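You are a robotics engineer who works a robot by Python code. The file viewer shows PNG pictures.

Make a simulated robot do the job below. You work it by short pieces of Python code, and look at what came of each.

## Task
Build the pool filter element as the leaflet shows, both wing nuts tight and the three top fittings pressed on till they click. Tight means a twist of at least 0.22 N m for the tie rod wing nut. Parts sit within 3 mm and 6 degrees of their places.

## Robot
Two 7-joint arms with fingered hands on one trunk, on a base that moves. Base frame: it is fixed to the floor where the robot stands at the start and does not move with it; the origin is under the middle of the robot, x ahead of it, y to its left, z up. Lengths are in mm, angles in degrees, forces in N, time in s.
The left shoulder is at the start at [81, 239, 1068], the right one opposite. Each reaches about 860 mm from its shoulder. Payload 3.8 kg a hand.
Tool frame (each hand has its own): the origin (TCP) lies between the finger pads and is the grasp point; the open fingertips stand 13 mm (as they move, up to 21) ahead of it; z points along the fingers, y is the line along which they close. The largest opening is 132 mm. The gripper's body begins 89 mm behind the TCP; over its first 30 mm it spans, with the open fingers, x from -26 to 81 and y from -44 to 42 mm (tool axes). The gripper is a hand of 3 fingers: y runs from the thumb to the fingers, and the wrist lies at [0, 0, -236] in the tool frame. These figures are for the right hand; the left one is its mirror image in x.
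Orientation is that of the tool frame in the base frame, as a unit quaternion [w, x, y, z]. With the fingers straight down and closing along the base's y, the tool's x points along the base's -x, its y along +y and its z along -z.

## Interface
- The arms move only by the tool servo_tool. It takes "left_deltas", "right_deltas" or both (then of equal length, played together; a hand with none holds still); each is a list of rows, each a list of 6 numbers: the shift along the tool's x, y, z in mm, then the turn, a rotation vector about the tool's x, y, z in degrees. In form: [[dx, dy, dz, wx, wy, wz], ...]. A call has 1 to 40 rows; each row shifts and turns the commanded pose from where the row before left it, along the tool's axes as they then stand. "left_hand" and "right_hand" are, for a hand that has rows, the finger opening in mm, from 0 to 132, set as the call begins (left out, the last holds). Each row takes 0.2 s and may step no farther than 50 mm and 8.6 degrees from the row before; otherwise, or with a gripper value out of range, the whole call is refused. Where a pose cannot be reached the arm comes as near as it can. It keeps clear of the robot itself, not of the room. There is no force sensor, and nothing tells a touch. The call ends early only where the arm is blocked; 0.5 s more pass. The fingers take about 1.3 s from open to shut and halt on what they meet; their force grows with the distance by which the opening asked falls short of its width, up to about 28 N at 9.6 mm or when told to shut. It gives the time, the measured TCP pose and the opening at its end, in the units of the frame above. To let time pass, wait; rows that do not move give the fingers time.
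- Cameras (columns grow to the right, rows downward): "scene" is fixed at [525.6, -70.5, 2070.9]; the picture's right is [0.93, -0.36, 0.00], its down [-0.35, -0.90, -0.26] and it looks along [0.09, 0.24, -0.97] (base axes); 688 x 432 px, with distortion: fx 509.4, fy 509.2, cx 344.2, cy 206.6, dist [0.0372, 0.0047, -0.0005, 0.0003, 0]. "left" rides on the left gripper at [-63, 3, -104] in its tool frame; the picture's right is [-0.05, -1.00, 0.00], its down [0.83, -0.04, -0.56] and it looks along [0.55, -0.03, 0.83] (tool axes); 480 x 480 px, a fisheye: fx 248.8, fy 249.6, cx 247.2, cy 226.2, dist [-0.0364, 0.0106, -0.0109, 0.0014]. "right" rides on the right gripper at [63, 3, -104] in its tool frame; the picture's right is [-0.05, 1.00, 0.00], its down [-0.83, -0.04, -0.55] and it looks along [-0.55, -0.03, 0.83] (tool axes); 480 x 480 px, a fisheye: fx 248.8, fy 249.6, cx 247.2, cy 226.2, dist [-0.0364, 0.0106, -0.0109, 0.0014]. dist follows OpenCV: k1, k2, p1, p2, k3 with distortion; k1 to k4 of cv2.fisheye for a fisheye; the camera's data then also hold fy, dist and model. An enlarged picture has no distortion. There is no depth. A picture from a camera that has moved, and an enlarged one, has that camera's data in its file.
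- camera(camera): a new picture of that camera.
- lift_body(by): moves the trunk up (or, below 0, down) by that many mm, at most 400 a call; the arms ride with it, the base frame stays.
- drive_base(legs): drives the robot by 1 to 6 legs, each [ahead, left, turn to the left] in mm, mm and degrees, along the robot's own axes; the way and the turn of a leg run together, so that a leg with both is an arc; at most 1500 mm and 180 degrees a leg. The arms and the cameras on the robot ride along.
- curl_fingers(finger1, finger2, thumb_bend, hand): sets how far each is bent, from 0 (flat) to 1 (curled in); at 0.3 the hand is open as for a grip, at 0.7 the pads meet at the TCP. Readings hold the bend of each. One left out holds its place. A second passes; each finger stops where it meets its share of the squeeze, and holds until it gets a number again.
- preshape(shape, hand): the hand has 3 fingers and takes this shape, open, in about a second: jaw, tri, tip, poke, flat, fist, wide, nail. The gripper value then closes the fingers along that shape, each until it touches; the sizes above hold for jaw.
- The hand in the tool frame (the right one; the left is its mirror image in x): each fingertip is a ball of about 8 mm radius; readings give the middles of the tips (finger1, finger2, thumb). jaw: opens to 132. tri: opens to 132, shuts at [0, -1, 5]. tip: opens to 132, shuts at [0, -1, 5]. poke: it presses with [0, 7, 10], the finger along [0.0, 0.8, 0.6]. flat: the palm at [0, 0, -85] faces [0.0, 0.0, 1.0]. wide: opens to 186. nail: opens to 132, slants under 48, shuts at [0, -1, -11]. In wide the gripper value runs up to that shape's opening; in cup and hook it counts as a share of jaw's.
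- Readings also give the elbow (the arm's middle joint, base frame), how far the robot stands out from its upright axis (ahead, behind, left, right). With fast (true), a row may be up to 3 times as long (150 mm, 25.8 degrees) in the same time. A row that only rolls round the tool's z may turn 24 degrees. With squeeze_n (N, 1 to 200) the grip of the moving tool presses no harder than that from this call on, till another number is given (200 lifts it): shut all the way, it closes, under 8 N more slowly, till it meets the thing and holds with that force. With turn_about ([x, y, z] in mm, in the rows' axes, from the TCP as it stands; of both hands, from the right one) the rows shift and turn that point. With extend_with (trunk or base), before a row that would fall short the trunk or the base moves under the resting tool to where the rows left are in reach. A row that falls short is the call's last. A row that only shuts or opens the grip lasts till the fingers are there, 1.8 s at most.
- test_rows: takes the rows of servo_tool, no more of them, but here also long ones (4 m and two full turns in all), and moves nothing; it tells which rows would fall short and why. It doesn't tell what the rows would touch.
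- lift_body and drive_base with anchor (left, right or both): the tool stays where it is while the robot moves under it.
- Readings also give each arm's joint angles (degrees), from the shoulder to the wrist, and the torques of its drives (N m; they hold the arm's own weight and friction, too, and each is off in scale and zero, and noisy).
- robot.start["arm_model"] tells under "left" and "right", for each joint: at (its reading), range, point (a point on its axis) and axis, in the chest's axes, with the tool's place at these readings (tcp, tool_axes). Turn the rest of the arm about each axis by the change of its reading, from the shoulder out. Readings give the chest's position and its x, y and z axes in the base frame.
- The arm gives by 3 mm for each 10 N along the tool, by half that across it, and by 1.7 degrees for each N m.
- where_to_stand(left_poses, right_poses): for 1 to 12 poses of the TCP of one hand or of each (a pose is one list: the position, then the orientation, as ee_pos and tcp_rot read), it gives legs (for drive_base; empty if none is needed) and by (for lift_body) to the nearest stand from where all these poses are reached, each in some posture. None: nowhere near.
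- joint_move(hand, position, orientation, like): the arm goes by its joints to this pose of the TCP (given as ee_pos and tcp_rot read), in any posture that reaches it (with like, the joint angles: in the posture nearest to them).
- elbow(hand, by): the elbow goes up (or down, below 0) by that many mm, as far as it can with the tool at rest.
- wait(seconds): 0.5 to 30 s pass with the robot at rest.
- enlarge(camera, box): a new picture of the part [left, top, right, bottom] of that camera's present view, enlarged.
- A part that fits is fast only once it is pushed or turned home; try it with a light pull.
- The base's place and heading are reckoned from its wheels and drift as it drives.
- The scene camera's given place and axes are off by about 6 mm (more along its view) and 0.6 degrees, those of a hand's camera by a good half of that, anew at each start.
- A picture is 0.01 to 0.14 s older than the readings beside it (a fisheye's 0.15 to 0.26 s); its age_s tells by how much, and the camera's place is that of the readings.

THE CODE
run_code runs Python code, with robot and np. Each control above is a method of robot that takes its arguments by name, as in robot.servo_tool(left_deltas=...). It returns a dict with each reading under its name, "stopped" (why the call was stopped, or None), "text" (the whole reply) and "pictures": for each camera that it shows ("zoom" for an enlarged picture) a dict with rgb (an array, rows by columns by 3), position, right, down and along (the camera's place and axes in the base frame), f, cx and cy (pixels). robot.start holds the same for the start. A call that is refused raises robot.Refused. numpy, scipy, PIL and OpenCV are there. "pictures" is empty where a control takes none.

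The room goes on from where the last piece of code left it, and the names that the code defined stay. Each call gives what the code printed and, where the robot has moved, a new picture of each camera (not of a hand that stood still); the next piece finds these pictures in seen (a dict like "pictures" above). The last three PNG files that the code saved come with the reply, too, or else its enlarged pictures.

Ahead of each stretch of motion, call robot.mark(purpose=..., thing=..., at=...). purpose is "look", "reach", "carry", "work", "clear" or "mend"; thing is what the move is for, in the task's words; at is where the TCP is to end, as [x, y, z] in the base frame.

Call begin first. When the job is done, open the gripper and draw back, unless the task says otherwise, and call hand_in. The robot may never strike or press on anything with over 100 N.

Request:
begin()

```text
The code runs in /workdir/runs/start0.
time: 0.0
left_ee_pos: [300.8, 319.4, 1061.4]
left_tcp_rot: [0.0, 0.0, 1.0, 0.0]
left_grip_width: 131.9
left_shape: jaw
left_bend: [0.3, 0.3, 0.3]
left_fingertips: [[-11.8, 73.8, 4.6], [12.7, 74.0, 5.0], [0.2, -74.9, 3.6]]
left_joint angles: [67.9, 122.7, -6.2, 127.5, -45.5, 99.2, -42.6]
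left_joint torques: [3.58, 7.54, 4.13, -3.92, -0.07, -0.01, -0.02]
left_elbow: [88.6, 519.7, 1229.0]
right_ee_pos: [371.8, 0.2, 1071.7]
right_tcp_rot: [0.0, 0.001, 1.0, 0.0]
right_grip_width: 131.9
right_shape: jaw
right_bend: [0.3, 0.3, 0.3]
right_fingertips: [[11.8, 73.9, 5.1], [-12.9, 74.7, 4.7], [-0.4, -75.0, 3.7]]
right_joint angles: [127.6, 39.4, -50.3, 103.8, 112.7, -113.1, 10.7]
right_joint torques: [10.88, 2.11, 7.1, -1.23, 0.0, -0.04, -0.17]
right_elbow: [393.4, -270.7, 1183.3]
trunk travel left (down, up): [-375.0, 107.0]
robot x, y, heading: [-2.1, -3.1, -0.1]
stands out: [461.0, 280.0, 598.0, 333.0]
chest position: [41.6, -0.6, 1074.4]
chest axes: [[0.8929, 0.0, -0.4503], [0.0, 1.0, 0.0], [0.4503, 0.0, 0.8929]]
at 0 s; pictures: scene, right, left
```

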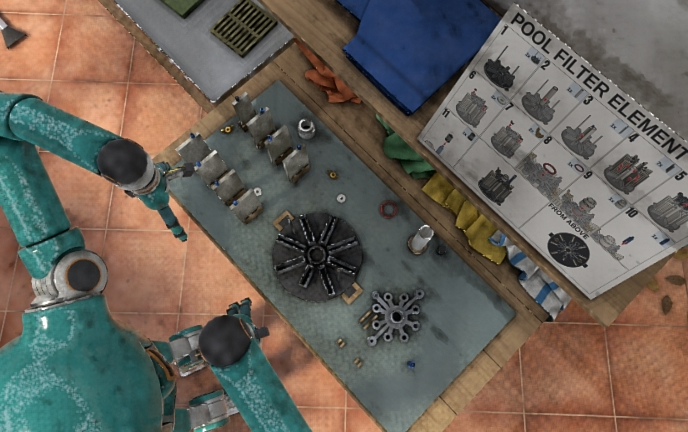

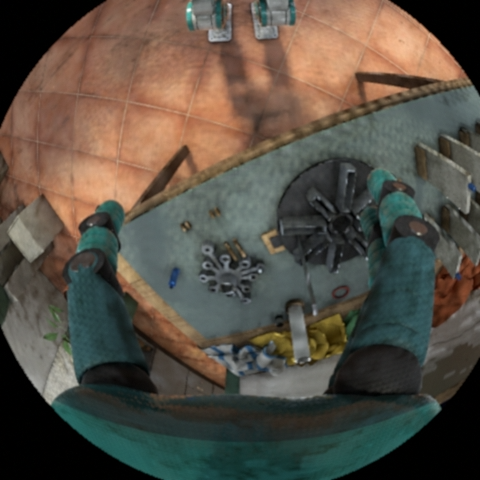

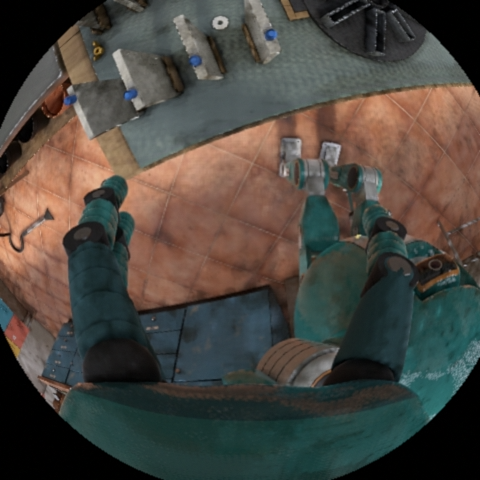

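```python
from PIL import Image
import cv2, os
print(robot.start.keys())
print(robot.start['pictures']['scene'].keys())
for k,v in robot.start['pictures'].items():
    print(k,{a:b for a,b in v.items() if a!='rgb'})
print(robot.start['arm_model'])
def enl(cam,box,name=None):
    r=robot.enlarge(camera=cam,box=box)
    p=r['pictures']['zoom']
    if name: Image.fromarray(p['rgb']).save(name)
    return p
p=enl('scene',[410,0,688,300],'a.png')
print(p['rgb'].shape,{a:b for a,b in p.items() if a!='rgb'})
p=enl('scene',[160,60,460,400],'b.png')
```

```text
dict_keys(['stopped', 'text', 'time', 'left_ee_pos', 'left_tcp_rot', 'left_grip_width', 'left_shape', 'left_bend', 'left_fingertips', 'left_joint angles', 'left_joint torques', 'left_elbow', 'right_ee_pos', 'right_tcp_rot', 'right_grip_width', 'right_shape', 'right_bend', 'right_fingertips', 'right_joint angles', 'right_joint torques', 'right_elbow', 'trunk travel left (down, up)', 'robot x, y, heading', 'stands out', 'chest position', 'chest axes', 'pictures', 'arm_model'])
dict_keys(['position', 'right', 'down', 'along', 'f', 'cx', 'cy', 'fy', 'dist', 'model', 'age_s', 'rgb'])
scene {'position': array([ 525.6,  -70.5, 2070.9]), 'right': array([ 0.9339, -0.3576,  0.    ]), 'down': array([-0.3453, -0.9017, -0.26  ]), 'along': array([ 0.093 ,  0.2428, -0.9656]), 'f': 509.4, 'cx': 344.2, 'cy': 206.6, 'fy': 509.2, 'dist': array([ 0.0372,  0.0047, -0.0005,  0.0003,  0.    ]), 'model': 'radial', 'age_s': 0.021}
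right {'position': array([ 307.8,    2.7, 1174.9]), 'right': array([0.0529, 0.9986, 0.0011]), 'down': array([ 0.8314, -0.0446,  0.554 ]), 'along': array([ 0.5532, -0.0284, -0.8325]), 'f': 248.8, 'cx': 247.2, 'cy': 226.2, 'fy': 249.6, 'dist': array([-0.0364,  0.0106, -0.0109,  0.0014]), 'model': 'fisheye', 'age_s': 0.17}
left {'position': array([ 364.3,  323. , 1165.6]), 'right': array([ 5.130e-02, -9.987e-01, -4.000e-04]), 'down': array([-0.8303, -0.0428,  0.5556]), 'along': array([-0.5548, -0.0283, -0.8315]), 'f': 248.8, 'cx': 247.2, 'cy': 226.2, 'fy': 249.6, 'dist': array([-0.0364,  0.0106, -0.0109,  0.0014]), 'model': 'fisheye', 'age_s': 0.236}
{'left': {'at': [67.86, 122.69, -6.2, 127.46, -45.54, 99.2, -42.6], 'range': [[-66.0, 170.0], [-23.0, 147.0], [-147.0, 147.0], [2.0, 144.0], [-164.0, 164.0], [-115.0, 115.0], [-172.0, 172.0]], 'point': [[20.0, 173.9, 0.0], [38.9, 239.2, 12.1], [14.9, 325.3, 49.0], [-27.0, 519.5, 160.1], [25.6, 467.0, 226.6], [131.7, 319.9, 316.4], [156.5, 319.9, 267.3]], 'axis': [[0.0, -0.9553, -0.2955], [0.3768, -0.2737, 0.8849], [0.2476, -0.8908, -0.381], [0.8467, 0.3901, -0.3619], [-0.5245, 0.7267, -0.4436], [0.6572, 0.6768, 0.3318], [-0.4505, -0.0002, 0.8928]], 'slides': [False, False, False, False, False, False, False], 'tcp': [238.2, 320.0, 105.4], 'tool_axes': [[-0.8928, 0.0001, -0.4505], [0.0, 1.0, 0.0002], [0.4505, 0.0002, -0.8928]]}, 'right': {'at': [127.57, 39.42, -50.32, 103.79, 112.72, -113.12, 10.73], 'range': [[-66.0, 170.0], [-23.0, 147.0], [-147.0, 147.0], [2.0, 144.0], [-164.0, 164.0], [-115.0, 115.0], [-172.0, 172.0]], 'point': [[20.0, -173.9, 0.0], [36.2, -233.2, 31.4], [107.1, -252.0, 94.3], [268.0, -269.8, 254.4], [256.7, -183.2, 302.3], [190.1, -0.3, 357.9], [214.8, -0.3, 308.8]], 'axis': [[0.0, -0.9553, 0.2955], [0.6098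, -0.2342, -0.7572], [0.7337, -0.1946, 0.6511], [-0.6607, -0.4279, 0.6167], [-0.3289, 0.9036, 0.2746], [0.8776, 0.185, 0.4423], [0.45, 0.0006, -0.893]], 'slides': [False, False, False, False, False, False, False], 'tcp': [296.5, -0.2, 146.8], 'tool_axes': [[-0.893, 0.0012, -0.45], [0.0008, 1.0, 0.0011], [0.45, 0.0006, -0.893]]}}
(433, 688, 3) {'position': array([ 525.6,  -70.5, 2070.9]), 'right': array([ 0.9339, -0.3576,  0.    ]), 'down': array([-0.3453, -0.9017, -0.26  ]), 'along': array([ 0.093 ,  0.2428, -0.9656]), 'f': 739.4, 'cx': 167.5, 'cy': 297.7, 'age_s': 0.021}
at 0 s; pictures: a.png, b.png
```

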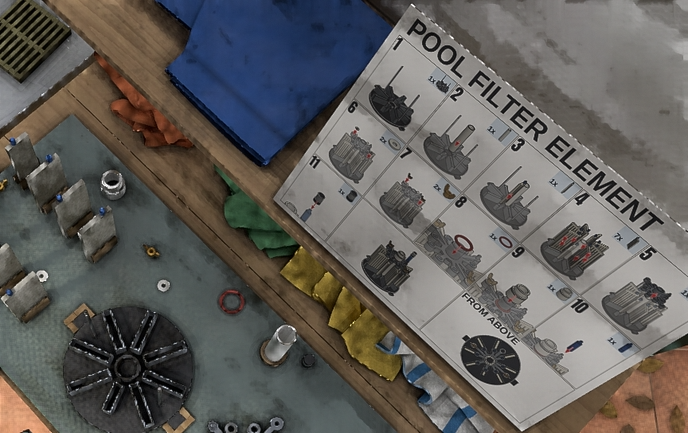

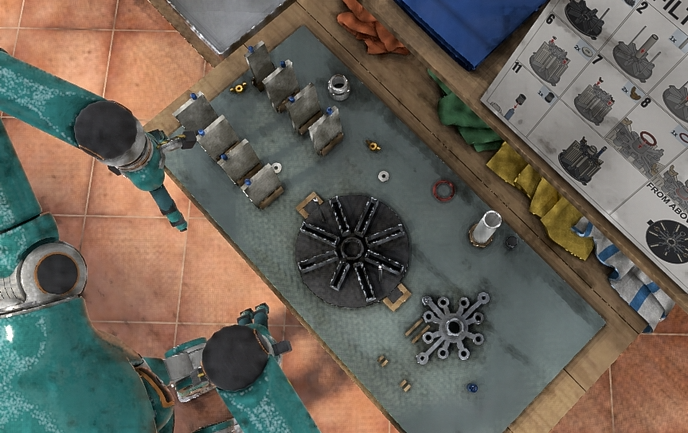

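```python
def mosaic(cam,box,tw=115,th=72):
    # build an undistorted 6x mosaic
    tiles=[]
    x0,y0,x1,y1=box
    xs=np.arange(x0,x1,tw-8); ys=np.arange(y0,y1,th-8)
    for y in ys:
        for x in xs:
            xx=min(x,688-tw); yy=min(y,432-th)
            p=robot.enlarge(camera=cam,box=[int(xx),int(yy),int(xx+tw),int(yy+th)])['pictures']['zoom']
            tiles.append(p)
    return tiles
tiles=mosaic('scene',[0,0,688,432])
print(len(tiles))
for t in tiles[:3]: print(t['rgb'].shape,t['f'],t['cx'],t['cy'],t['along'])
```

```text
49
(433, 688, 3) 3070.4 2042.4 1227.9 [ 0.093   0.2428 -0.9656]
(433, 688, 3) 3077.4 1418.8 1237.3 [ 0.093   0.2428 -0.9656]
(433, 688, 3) 3062.3 778.7 1236.2 [ 0.093   0.2428 -0.9656]
at 0 s; pictures: 050_zoom.png, 051_zoom.png, 052_zoom.png
```

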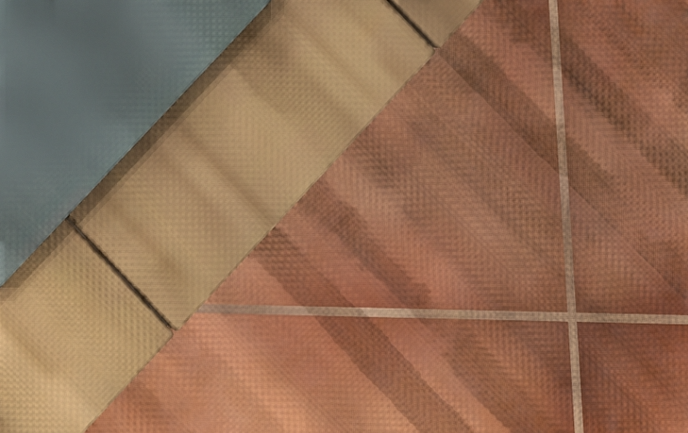

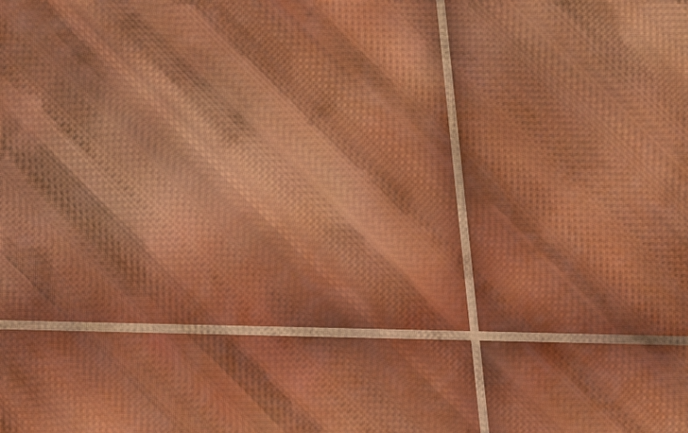

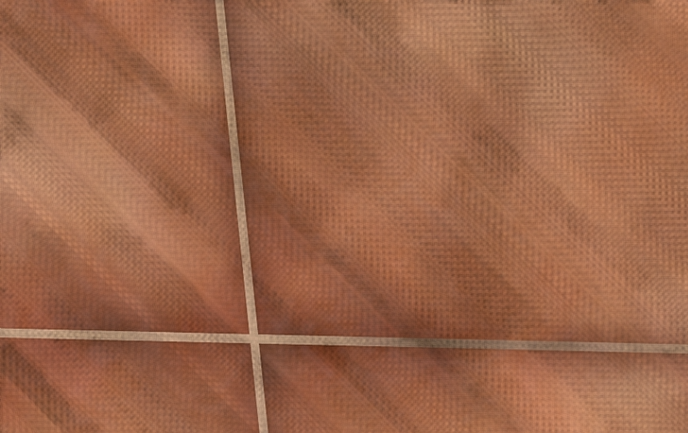

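```python
F=3060.; CX=344.2*6; CY=206.6*6
def stitch(tiles,F=F,CX=CX,CY=CY,W=688*6,H=432*6):
    big=np.zeros((H,W,3),np.uint8)
    for t in tiles:
        s=F/t['f']
        M=np.array([[s,0,CX-s*t['cx']],[0,s,CY-s*t['cy']]])
        w=cv2.warpAffine(t['rgb'],M,(W,H),flags=cv2.INTER_LINEAR)
        m=np.zeros(t['rgb'].shape[:2],np.uint8); m[3:-3,3:-3]=1
        m=cv2.warpAffine(m,M,(W,H),flags=cv2.INTER_NEAREST)>0
        big[m]=w[m]
    return big
big0=stitch(tiles)
S0={k:v for k,v in robot.start['pictures']['scene'].items()}
BIG0=dict(position=S0['position'],right=S0['right'],down=S0['down'],along=S0['along'],f=F,cx=CX,cy=CY,rgb=big0)
np.save('big0.npy',big0)
def save(a,n): Image.fromarray(np.ascontiguousarray(a)).save(n)
save(cv2.resize(big0,(1376,864),interpolation=cv2.INTER_AREA),'a.png')
```

```text
at 0 s; pictures: a.png
```

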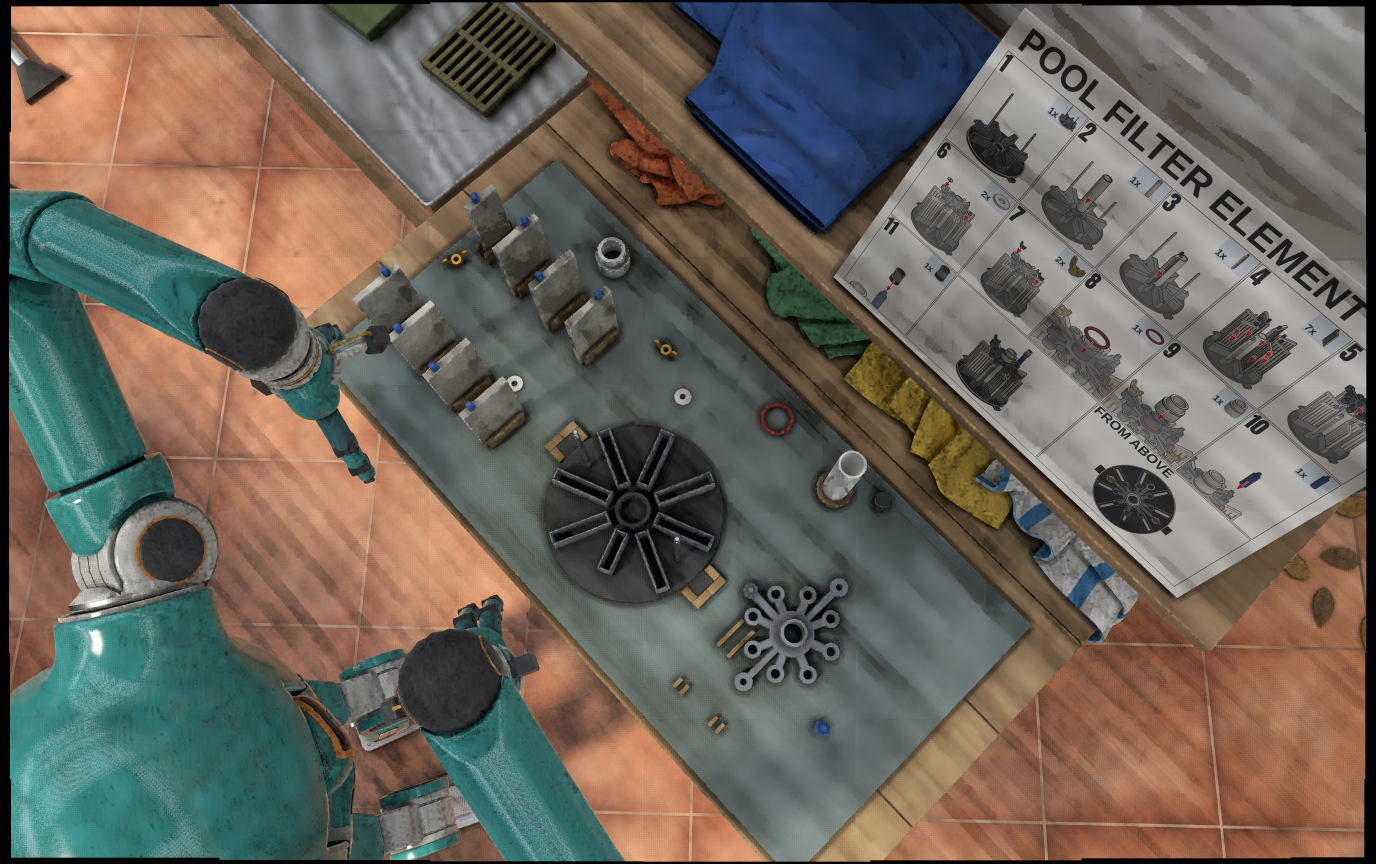

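```python
src=np.float32([[1025,9],[1493,406],[1179,596],[835,276]])*3
W,H=2400,1750
Hm=cv2.getPerspectiveTransform(src,np.float32([[0,0],[W,0],[W,H],[0,H]]))
leaf=cv2.warpPerspective(big0,Hm,(W,H),flags=cv2.INTER_CUBIC)
leaf=np.clip(leaf.astype(float)*1.35,0,255).astype(np.uint8)
save(cv2.resize(leaf,(1400,1020),interpolation=cv2.INTER_AREA),'a.png')
save(leaf[180:1250,0:1250],'b.png')
save(leaf[180:1250,1150:2400],'c.png')
```

```text
at 0 s; pictures: a.png, b.png, c.png
```

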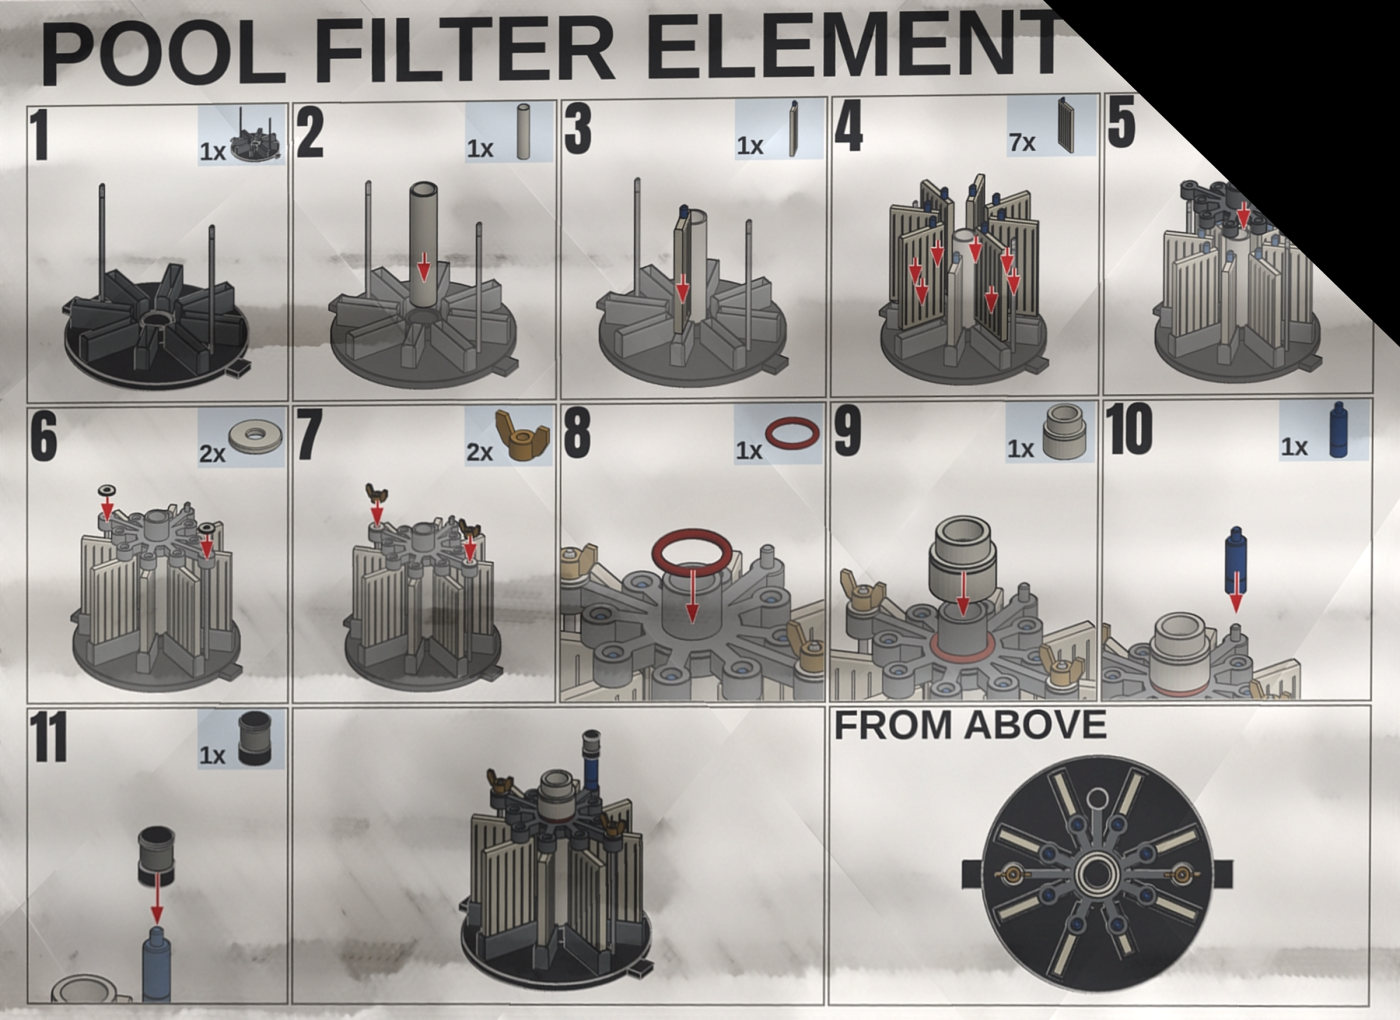

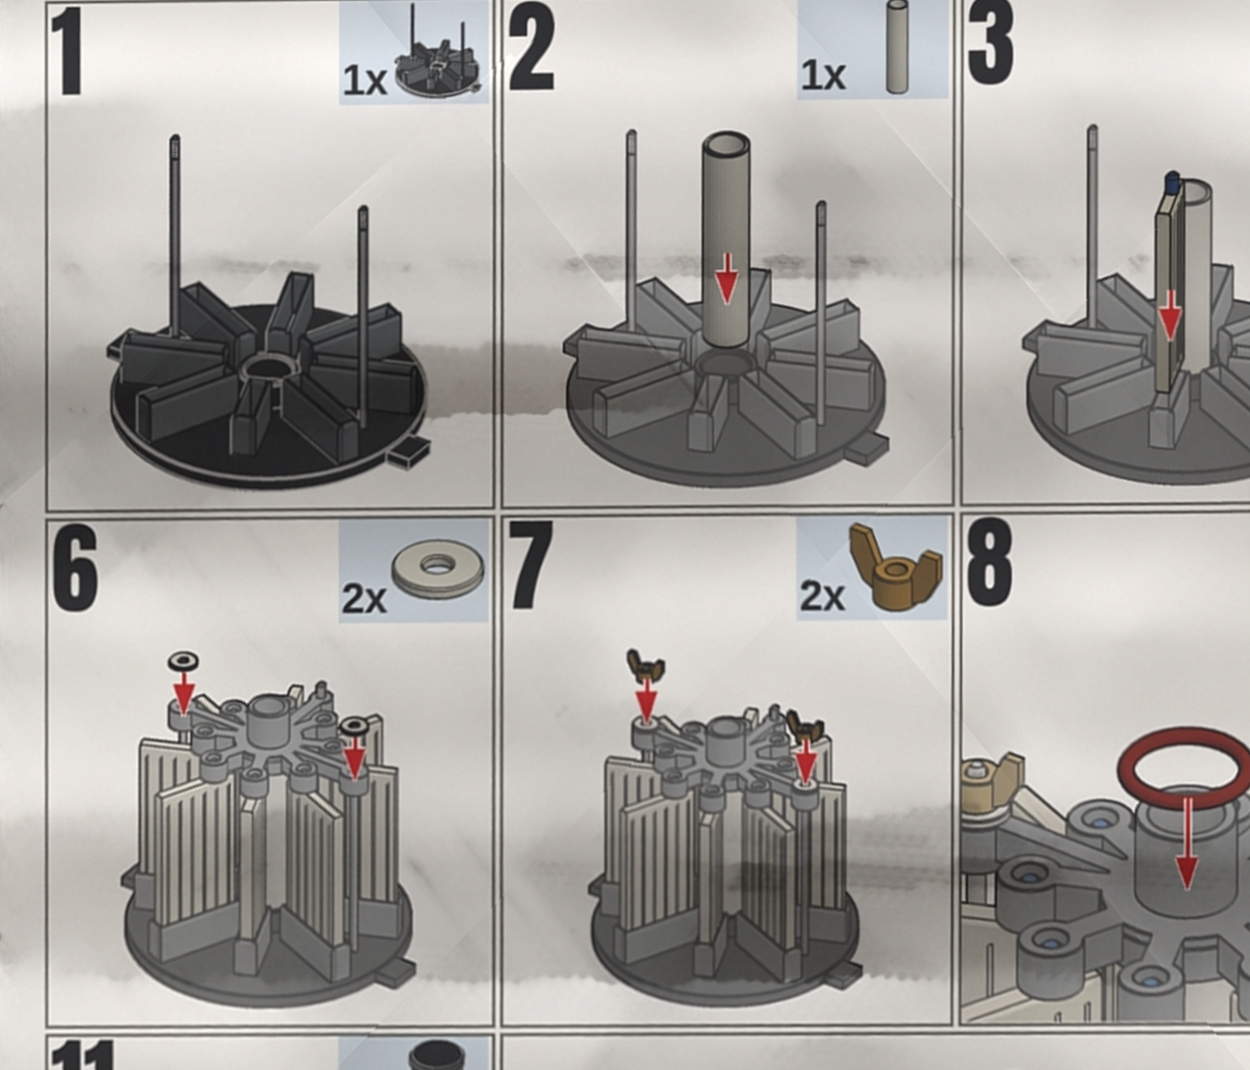

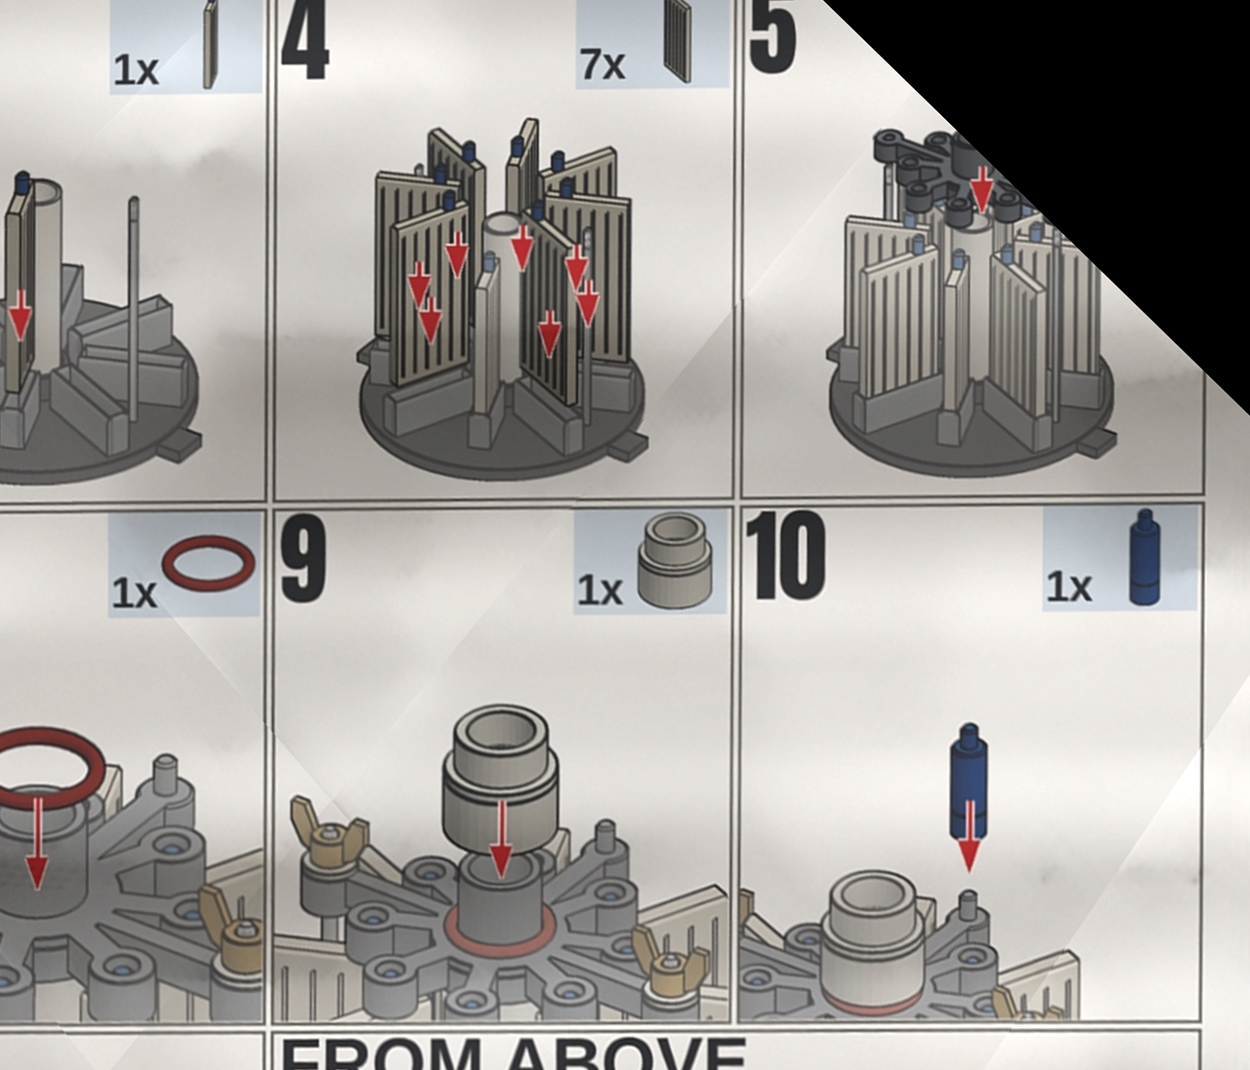

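```python
save(cv2.resize(leaf[1200:1750,0:2400],None,fx=0.7,fy=0.7,interpolation=cv2.INTER_AREA),'a.png')
def br(a,g=1.5): return np.clip(255*(a/255.)**(1/g),0,255).astype(np.uint8)
save(br(big0[450:1450,1000:2200]),'b.png')
save(br(big0[1150:2300,1550:2800]),'c.png')
```

```text
at 0 s; pictures: a.png, b.png, c.png
```

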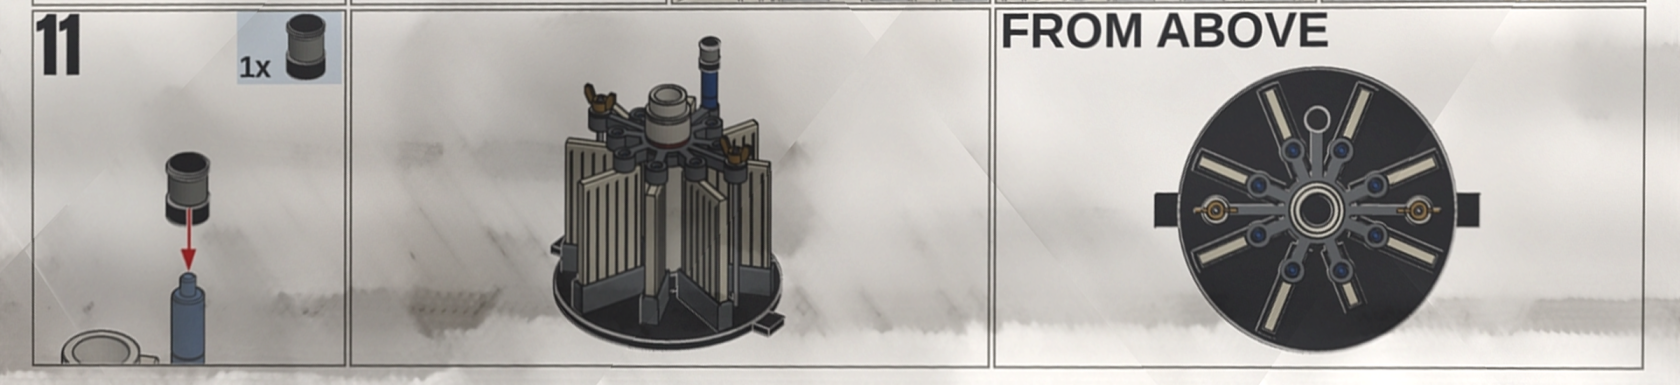

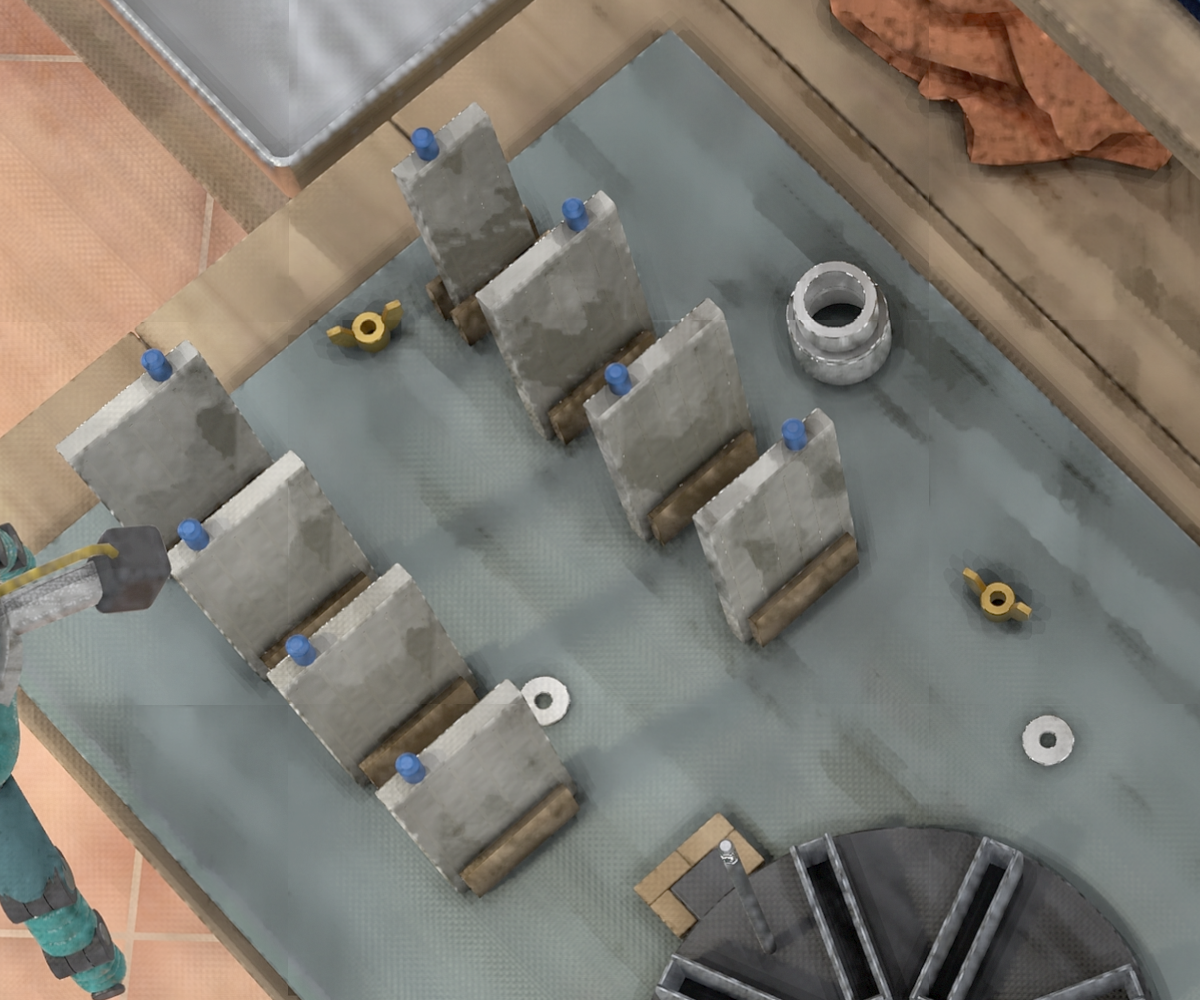

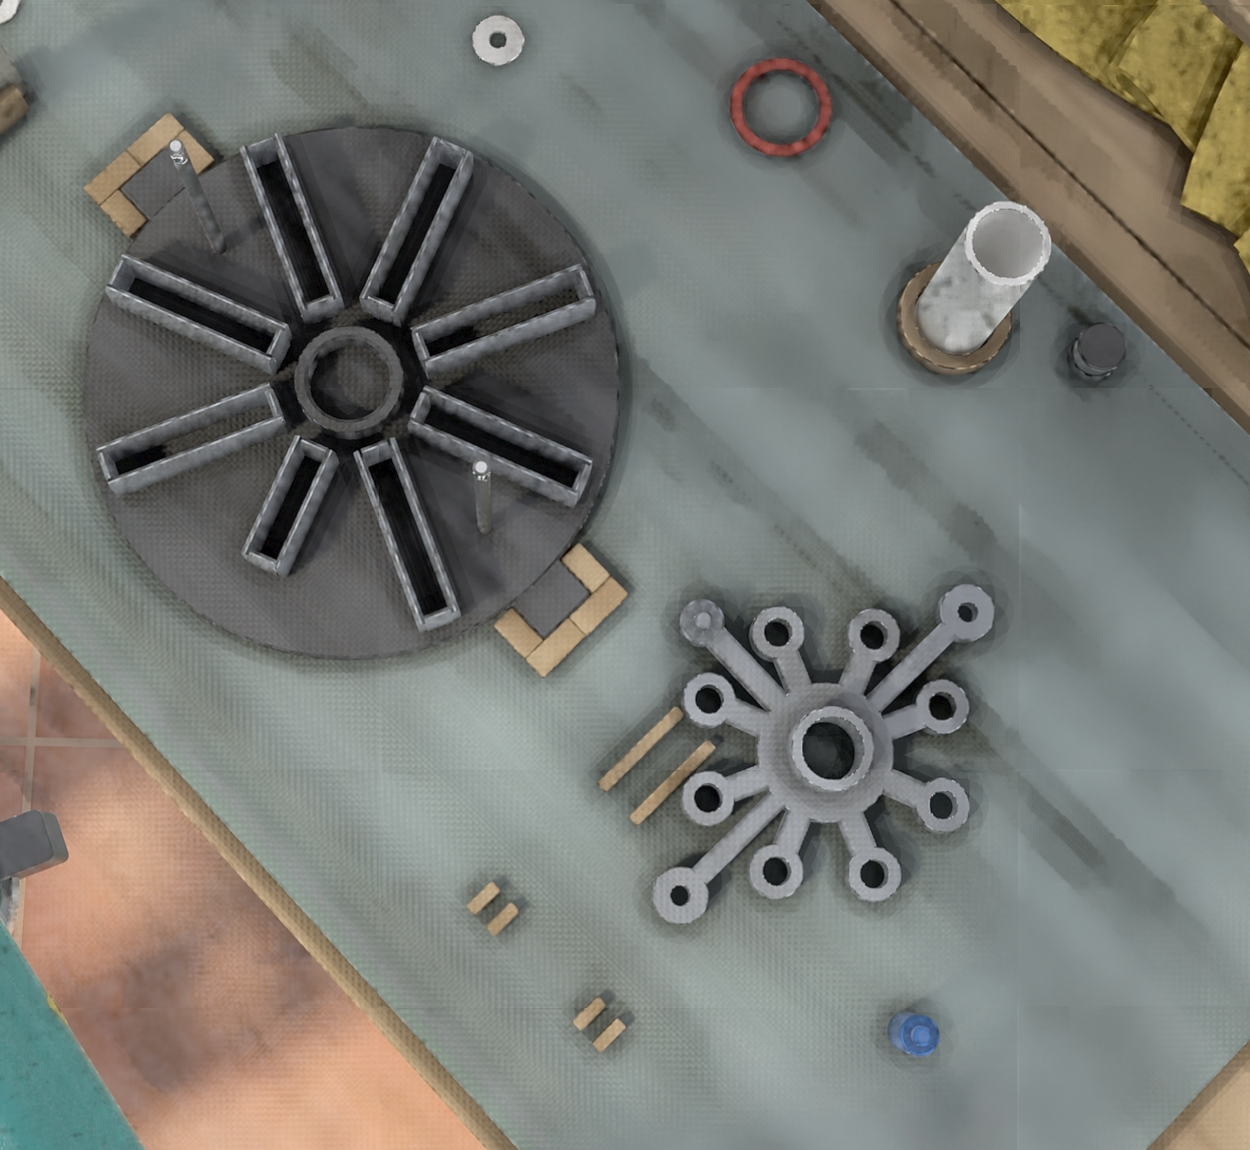

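```python
p1=enl('right',[150,150,390,390],'a.png')
print(p1['rgb'].shape,{a:b for a,b in p1.items() if a!='rgb'})
p2=enl('right',[360,110,480,290],'b.png')
print(p2['rgb'].shape,{a:b for a,b in p2.items() if a!='rgb'})
p3=enl('left',[50,0,300,160],'c.png')
print(p3['rgb'].shape,{a:b for a,b in p3.items() if a!='rgb'})
```

```text
(480, 480, 3) {'position': array([ 307.8,    2.7, 1174.9]), 'right': array([0.0529, 0.9986, 0.0011]), 'down': array([ 0.8314, -0.0446,  0.554 ]), 'along': array([ 0.5532, -0.0284, -0.8325]), 'f': 361.0, 'cx': 182.4, 'cy': 135.6, 'age_s': 0.17}
(480, 480, 3) {'position': array([ 307.8,    2.7, 1174.9]), 'right': array([0.0529, 0.9986, 0.0011]), 'down': array([ 0.8314, -0.0446,  0.554 ]), 'along': array([ 0.5532, -0.0284, -0.8325]), 'f': 375.9, 'cx': -178.3, 'cy': 323.4, 'age_s': 0.17}
(480, 480, 3) {'position': array([ 364.3,  323. , 1165.6]), 'right': array([ 5.130e-02, -9.987e-01, -4.000e-04]), 'down': array([-0.8303, -0.0428,  0.5556]), 'along': array([-0.5548, -0.0283, -0.8315]), 'f': 194.2, 'cx': 416.3, 'cy': 416.3, 'age_s': 0.236}
at 0 s; pictures: a.png, b.png, c.png
```

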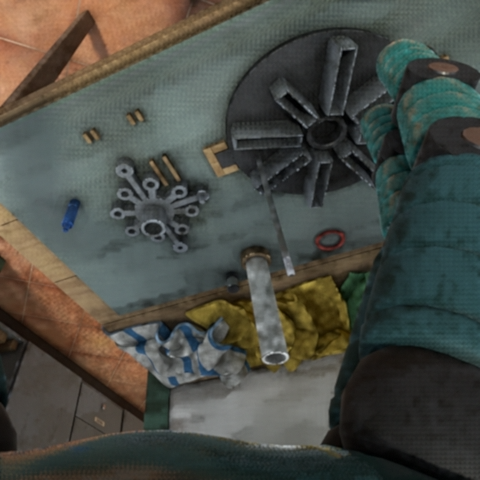

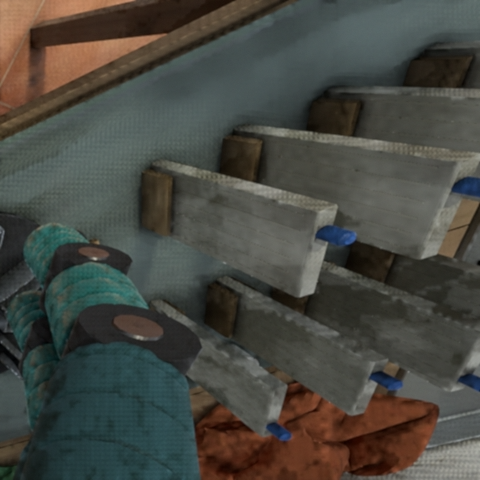

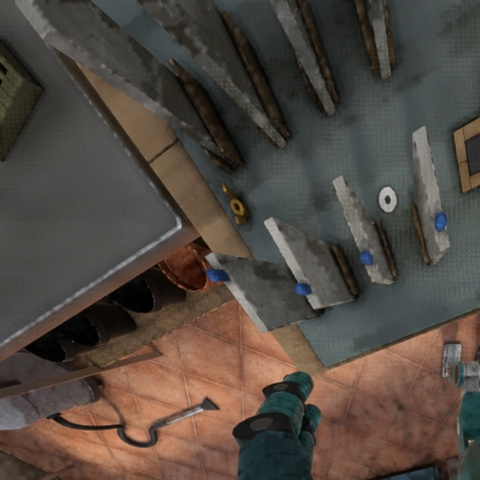

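```python
lib=r'''
import numpy as np, cv2
from PIL import Image
from scipy.spatial.transform import Rotation as Rot, Slerp
from scipy.optimize import least_squares
np.set_printoptions(precision=2,suppress=True,linewidth=160)
def A(*x): return np.array(x[0] if len(x)==1 else x,float)
def nrm(v): v=np.asarray(v,float); return v/np.linalg.norm(v)
def camR(c):
    M=np.array([c['right'],c['down'],c['along']],float).T
    u,s,vt=np.linalg.svd(M); return u@vt
def ray(c,u,v):
    x=(u-c['cx'])/c['f']; y=(v-c['cy'])/c.get('fy',c['f'])
    m=c.get('model')
    if m=='fisheye':
        rd=np.hypot(x,y); k=c['dist']; th=rd
        for i in range(20):
            th=rd/(1+k[0]*th**2+k[1]*th**4+k[2]*th**6+k[3]*th**8)
        d=np.array([np.sin(th)*x/max(rd,1e-9),np.sin(th)*y/max(rd,1e-9),np.cos(th)])
    elif m=='radial':
        p=cv2.undistortPoints(np.array([[[x,y]]]),np.eye(3),np.array(c['dist']))[0,0]
        d=np.array([p[0],p[1],1])
    else: d=np.array([x,y,1.])
    return np.array(c['position'],float),nrm(camR(c)@d)
def proj(c,P):
    P=np.asarray(P,float); one=P.ndim==1; P=P.reshape(-1,3)
    q=(P-c['position'])@camR(c)
    m=c.get('model')
    if m=='fisheye':
        r=np.hypot(q[:,0],q[:,1]); th=np.arctan2(r,q[:,2]); k=c['dist']
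        td=th*(1+k[0]*th**2+k[1]*th**4+k[2]*th**6+k[3]*th**8)
        x=td*q[:,0]/np.maximum(r,1e-9); y=td*q[:,1]/np.maximum(r,1e-9)
    else:
        x=q[:,0]/q[:,2]; y=q[:,1]/q[:,2]
        if m=='radial':
            k1,k2,p1,p2,k3=c['dist']; r2=x*x+y*y; s=1+k1*r2+k2*r2**2+k3*r2**3
            x,y=x*s+2*p1*x*y+p2*(r2+2*x*x), y*s+p1*(r2+2*y*y)+2*p2*x*y
    o=np.stack([c['cx']+c['f']*x,c['cy']+c.get('fy',c['f'])*y],1)
    return o[0] if one else o
def onz(c,u,v,z):
    o,d=ray(c,u,v); return o+d*(z-o[2])/d[2]
def tri(*obs):
    M=np.zeros((3,3)); b=np.zeros(3); rs=[]
    for c,u,v in obs:
        o,d=ray(c,u,v); Q=np.eye(3)-np.outer(d,d); M+=Q; b+=Q@o; rs.append((o,Q))
    P=np.linalg.solve(M,b)
    return P,np.array([np.linalg.norm(Q@(P-o)) for o,Q in rs])
def save(a,n): Image.fromarray(np.ascontiguousarray(a)).save(n)
def br(a,g=1.5): return np.clip(255*(a/255.)**(1/g),0,255).astype(np.uint8)
def q2R(q): return Rot.from_quat([q[1],q[2],q[3],q[0]]).as_matrix()
def R2q(R):
    q=Rot.from_matrix(R).as_quat(); return [float(q[3]),float(q[0]),float(q[1]),float(q[2])]
'''
open('lib.py','w').write(lib); exec(lib)
B=BIG0
def bb(x,y): return (B,x+1000,y+450)
def bc(x,y): return (B,x+1550,y+1150)
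pts={
'oring':[bc(780,107),(p1,329.5,240)],
'pipetop':[bc(1007,243),(p1,275,357.5)],
'rodRtop':[bc(481,468),(p1,291,273)],
'bluetop':[bc(921,1034),(p1,66,230)],
'manitop':[bc(832,748),(p1,153,228)],
'socket':[bc(349,381),(p1,326.5,132)],
'ctab':[bc(542,676),(p1,203,150)],
'washer1':[bb(545,700),(p3,387.5,199.5)],
'nut1':[bb(369,327),(p3,236.5,207.5)],
'nipA4':[bb(407,764),(p3,440.5,224),(p2,352,238)],
'nipA3':[bb(297,646),(p3,365.5,259)],
'nipA2':[bb(189,530),(p3,300,290)],
'nipA1':[bb(152,360),(p3,210,276)],
'nipB4':[bb(793,430),(p2,287,436)],
'nipB3':[bb(616,374),(p2,399,384)],
}
for k,o in pts.items(): print(k,*tri(*o))
```

```text
oring [749.19 199.68 811.2 ] [0.91 0.91]
pipetop [782.13  89.82 958.43] [1.03 1.03]
rodRtop [568.51  76.77 991.98] [0.98 0.98]
bluetop [ 654.05 -165.29  858.25] [1.48 1.48]
manitop [663.51 -55.19 852.03] [1.3 1.3]
socket [536.72 150.77 836.75] [1.58 1.58]
ctab [568.92  13.37 815.73] [1.21 1.21]
washer1 [452.73 363.45 812.3 ] [0.45 0.45]
nut1 [434.72 551.75 819.04] [0.1 0.1]
nipA4 [404.31 306.41 965.  ] [1.38 0.63 0.89]
nipA3 [380.46 364.74 964.68] [0.3 0.3]
nipA2 [356.8  420.12 972.47] [0.31 0.31]
nipA1 [362.55 495.88 965.45] [0.24 0.24]
nipB4 [584.48 381.35 963.21] [1.32 1.32]
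nipB3 [527.62 427.78 963.66] [1.62 1.62]
at 0 s; pictures: none, as the robot has not moved
```

```python
ZT=810
c1=onz(B,555*3,160*3,ZT); c2=onz(B,1031*3,627*3,ZT); c3=onz(B,340*3,378*3,ZT); c4=onz(B,780*3,861*3,ZT)
print(c1,c2,c3,c4, np.degrees(np.arctan2(*(c1-c2)[[1,0]])), np.degrees(np.arctan2(*(c3-c4)[[1,0]])))
rl=onz(*bc(177,148),992); rr=onz(*bc(481,468),992)
print(rl,rr,(rl+rr)/2,np.linalg.norm(rl-rr),np.degrees(np.arctan2(*(rl-rr)[[1,0]])))
```

```text
[604.76 647.96 810.  ] [ 938.79 -152.47  810.  ] [243.44 451.55 810.  ] [ 555.1  -286.76  810.  ] 112.6511623805341 112.88580130860946
[506.91 224.22 992.  ] [568.69  75.8  992.  ] [537.8  150.01 992.  ] 160.76367833387647 112.60129138029353
at 0 s; pictures: none, as the robot has not moved
```

```python
TH=np.radians(22.7)
O=A(537.8,150.0,0)
RB=np.array([[np.cos(TH),-np.sin(TH),0],[np.sin(TH),np.cos(TH),0],[0,0,1]])
def b2w(p): return O+np.asarray(p,float)@RB.T
def w2b(p): return (np.asarray(p,float)-O)@RB
def ortho(c,z,ur,vr,s=2.0,grid=50,g=1.5,b2w=b2w):
    # picture: up=+u, left=+v
    us=np.arange(ur[1],ur[0],-1/s); vs=np.arange(vr[1],vr[0],-1/s)
    U,V=np.meshgrid(us,vs,indexing='ij')
    P=b2w(np.stack([U.ravel(),V.ravel(),np.full(U.size,z)],1))
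    uv=proj(c,P).astype(np.float32).reshape(len(us),len(vs),2)
    im=br(cv2.remap(c['rgb'],uv[...,0],uv[...,1],cv2.INTER_CUBIC),g).copy()
    if grid:
        ov=im.copy()
        for u in np.arange(np.ceil(ur[0]/grid)*grid,ur[1]+1e-6,grid):
            y=int(round((ur[1]-u)*s)); cv2.line(ov,(0,y),(im.shape[1],y),(255,255,0),1)
        for v in np.arange(np.ceil(vr[0]/grid)*grid,vr[1]+1e-6,grid):
            x=int(round((vr[1]-v)*s)); cv2.line(ov,(x,0),(x,im.shape[0]),(255,255,0),1)
        im=cv2.addWeighted(ov,0.35,im,0.65,0)
        for u in np.arange(np.ceil(ur[0]/grid)*grid,ur[1]+1e-6,grid):
            y=int(round((ur[1]-u)*s)); cv2.putText(im,'%g'%u,(2,y-2),0,0.45,(255,255,0),1)
        for v in np.arange(np.ceil(vr[0]/grid)*grid,vr[1]+1e-6,grid):
            x=int(round((vr[1]-v)*s)); cv2.putText(im,'%g'%v,(x+2,12),0,0.45,(255,255,0),1)
    return im
save(ortho(B,810,(-220,420),(-500,620),s=1.4),'a.png')
save(ortho(B,952,(-150,200),(120,440),s=3.5,grid=20),'b.png')
save(ortho(B,845,(-130,130),(-130,130),s=4.5,grid=20),'c.png')
for k,o in pts.items(): print(k,w2b(tri(*o)[0]))
```

```text
oring [214.18 -35.75 811.2 ]
pipetop [ 202.19 -149.81  958.43]
rodRtop [  0.07 -79.41 991.98]
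bluetop [ -14.43 -335.73  858.25]
manitop [  36.79 -237.8   852.03]
socket [ -0.7    1.13 836.75]
ctab [ -24.02 -138.05  815.73]
washer1 [  3.89 229.74 812.3 ]
nut1 [ 59.94 410.4  819.04]
nipA4 [-62.78 195.81 965.  ]
nipA3 [-62.28 258.83 964.68]
nipA2 [-62.74 319.04 972.47]
nipA1 [-28.2  386.72 965.45]
nipB4 [132.34 195.41 963.21]
nipB3 [ 97.8  260.19 963.66]
at 0 s; pictures: a.png, b.png, c.png
```

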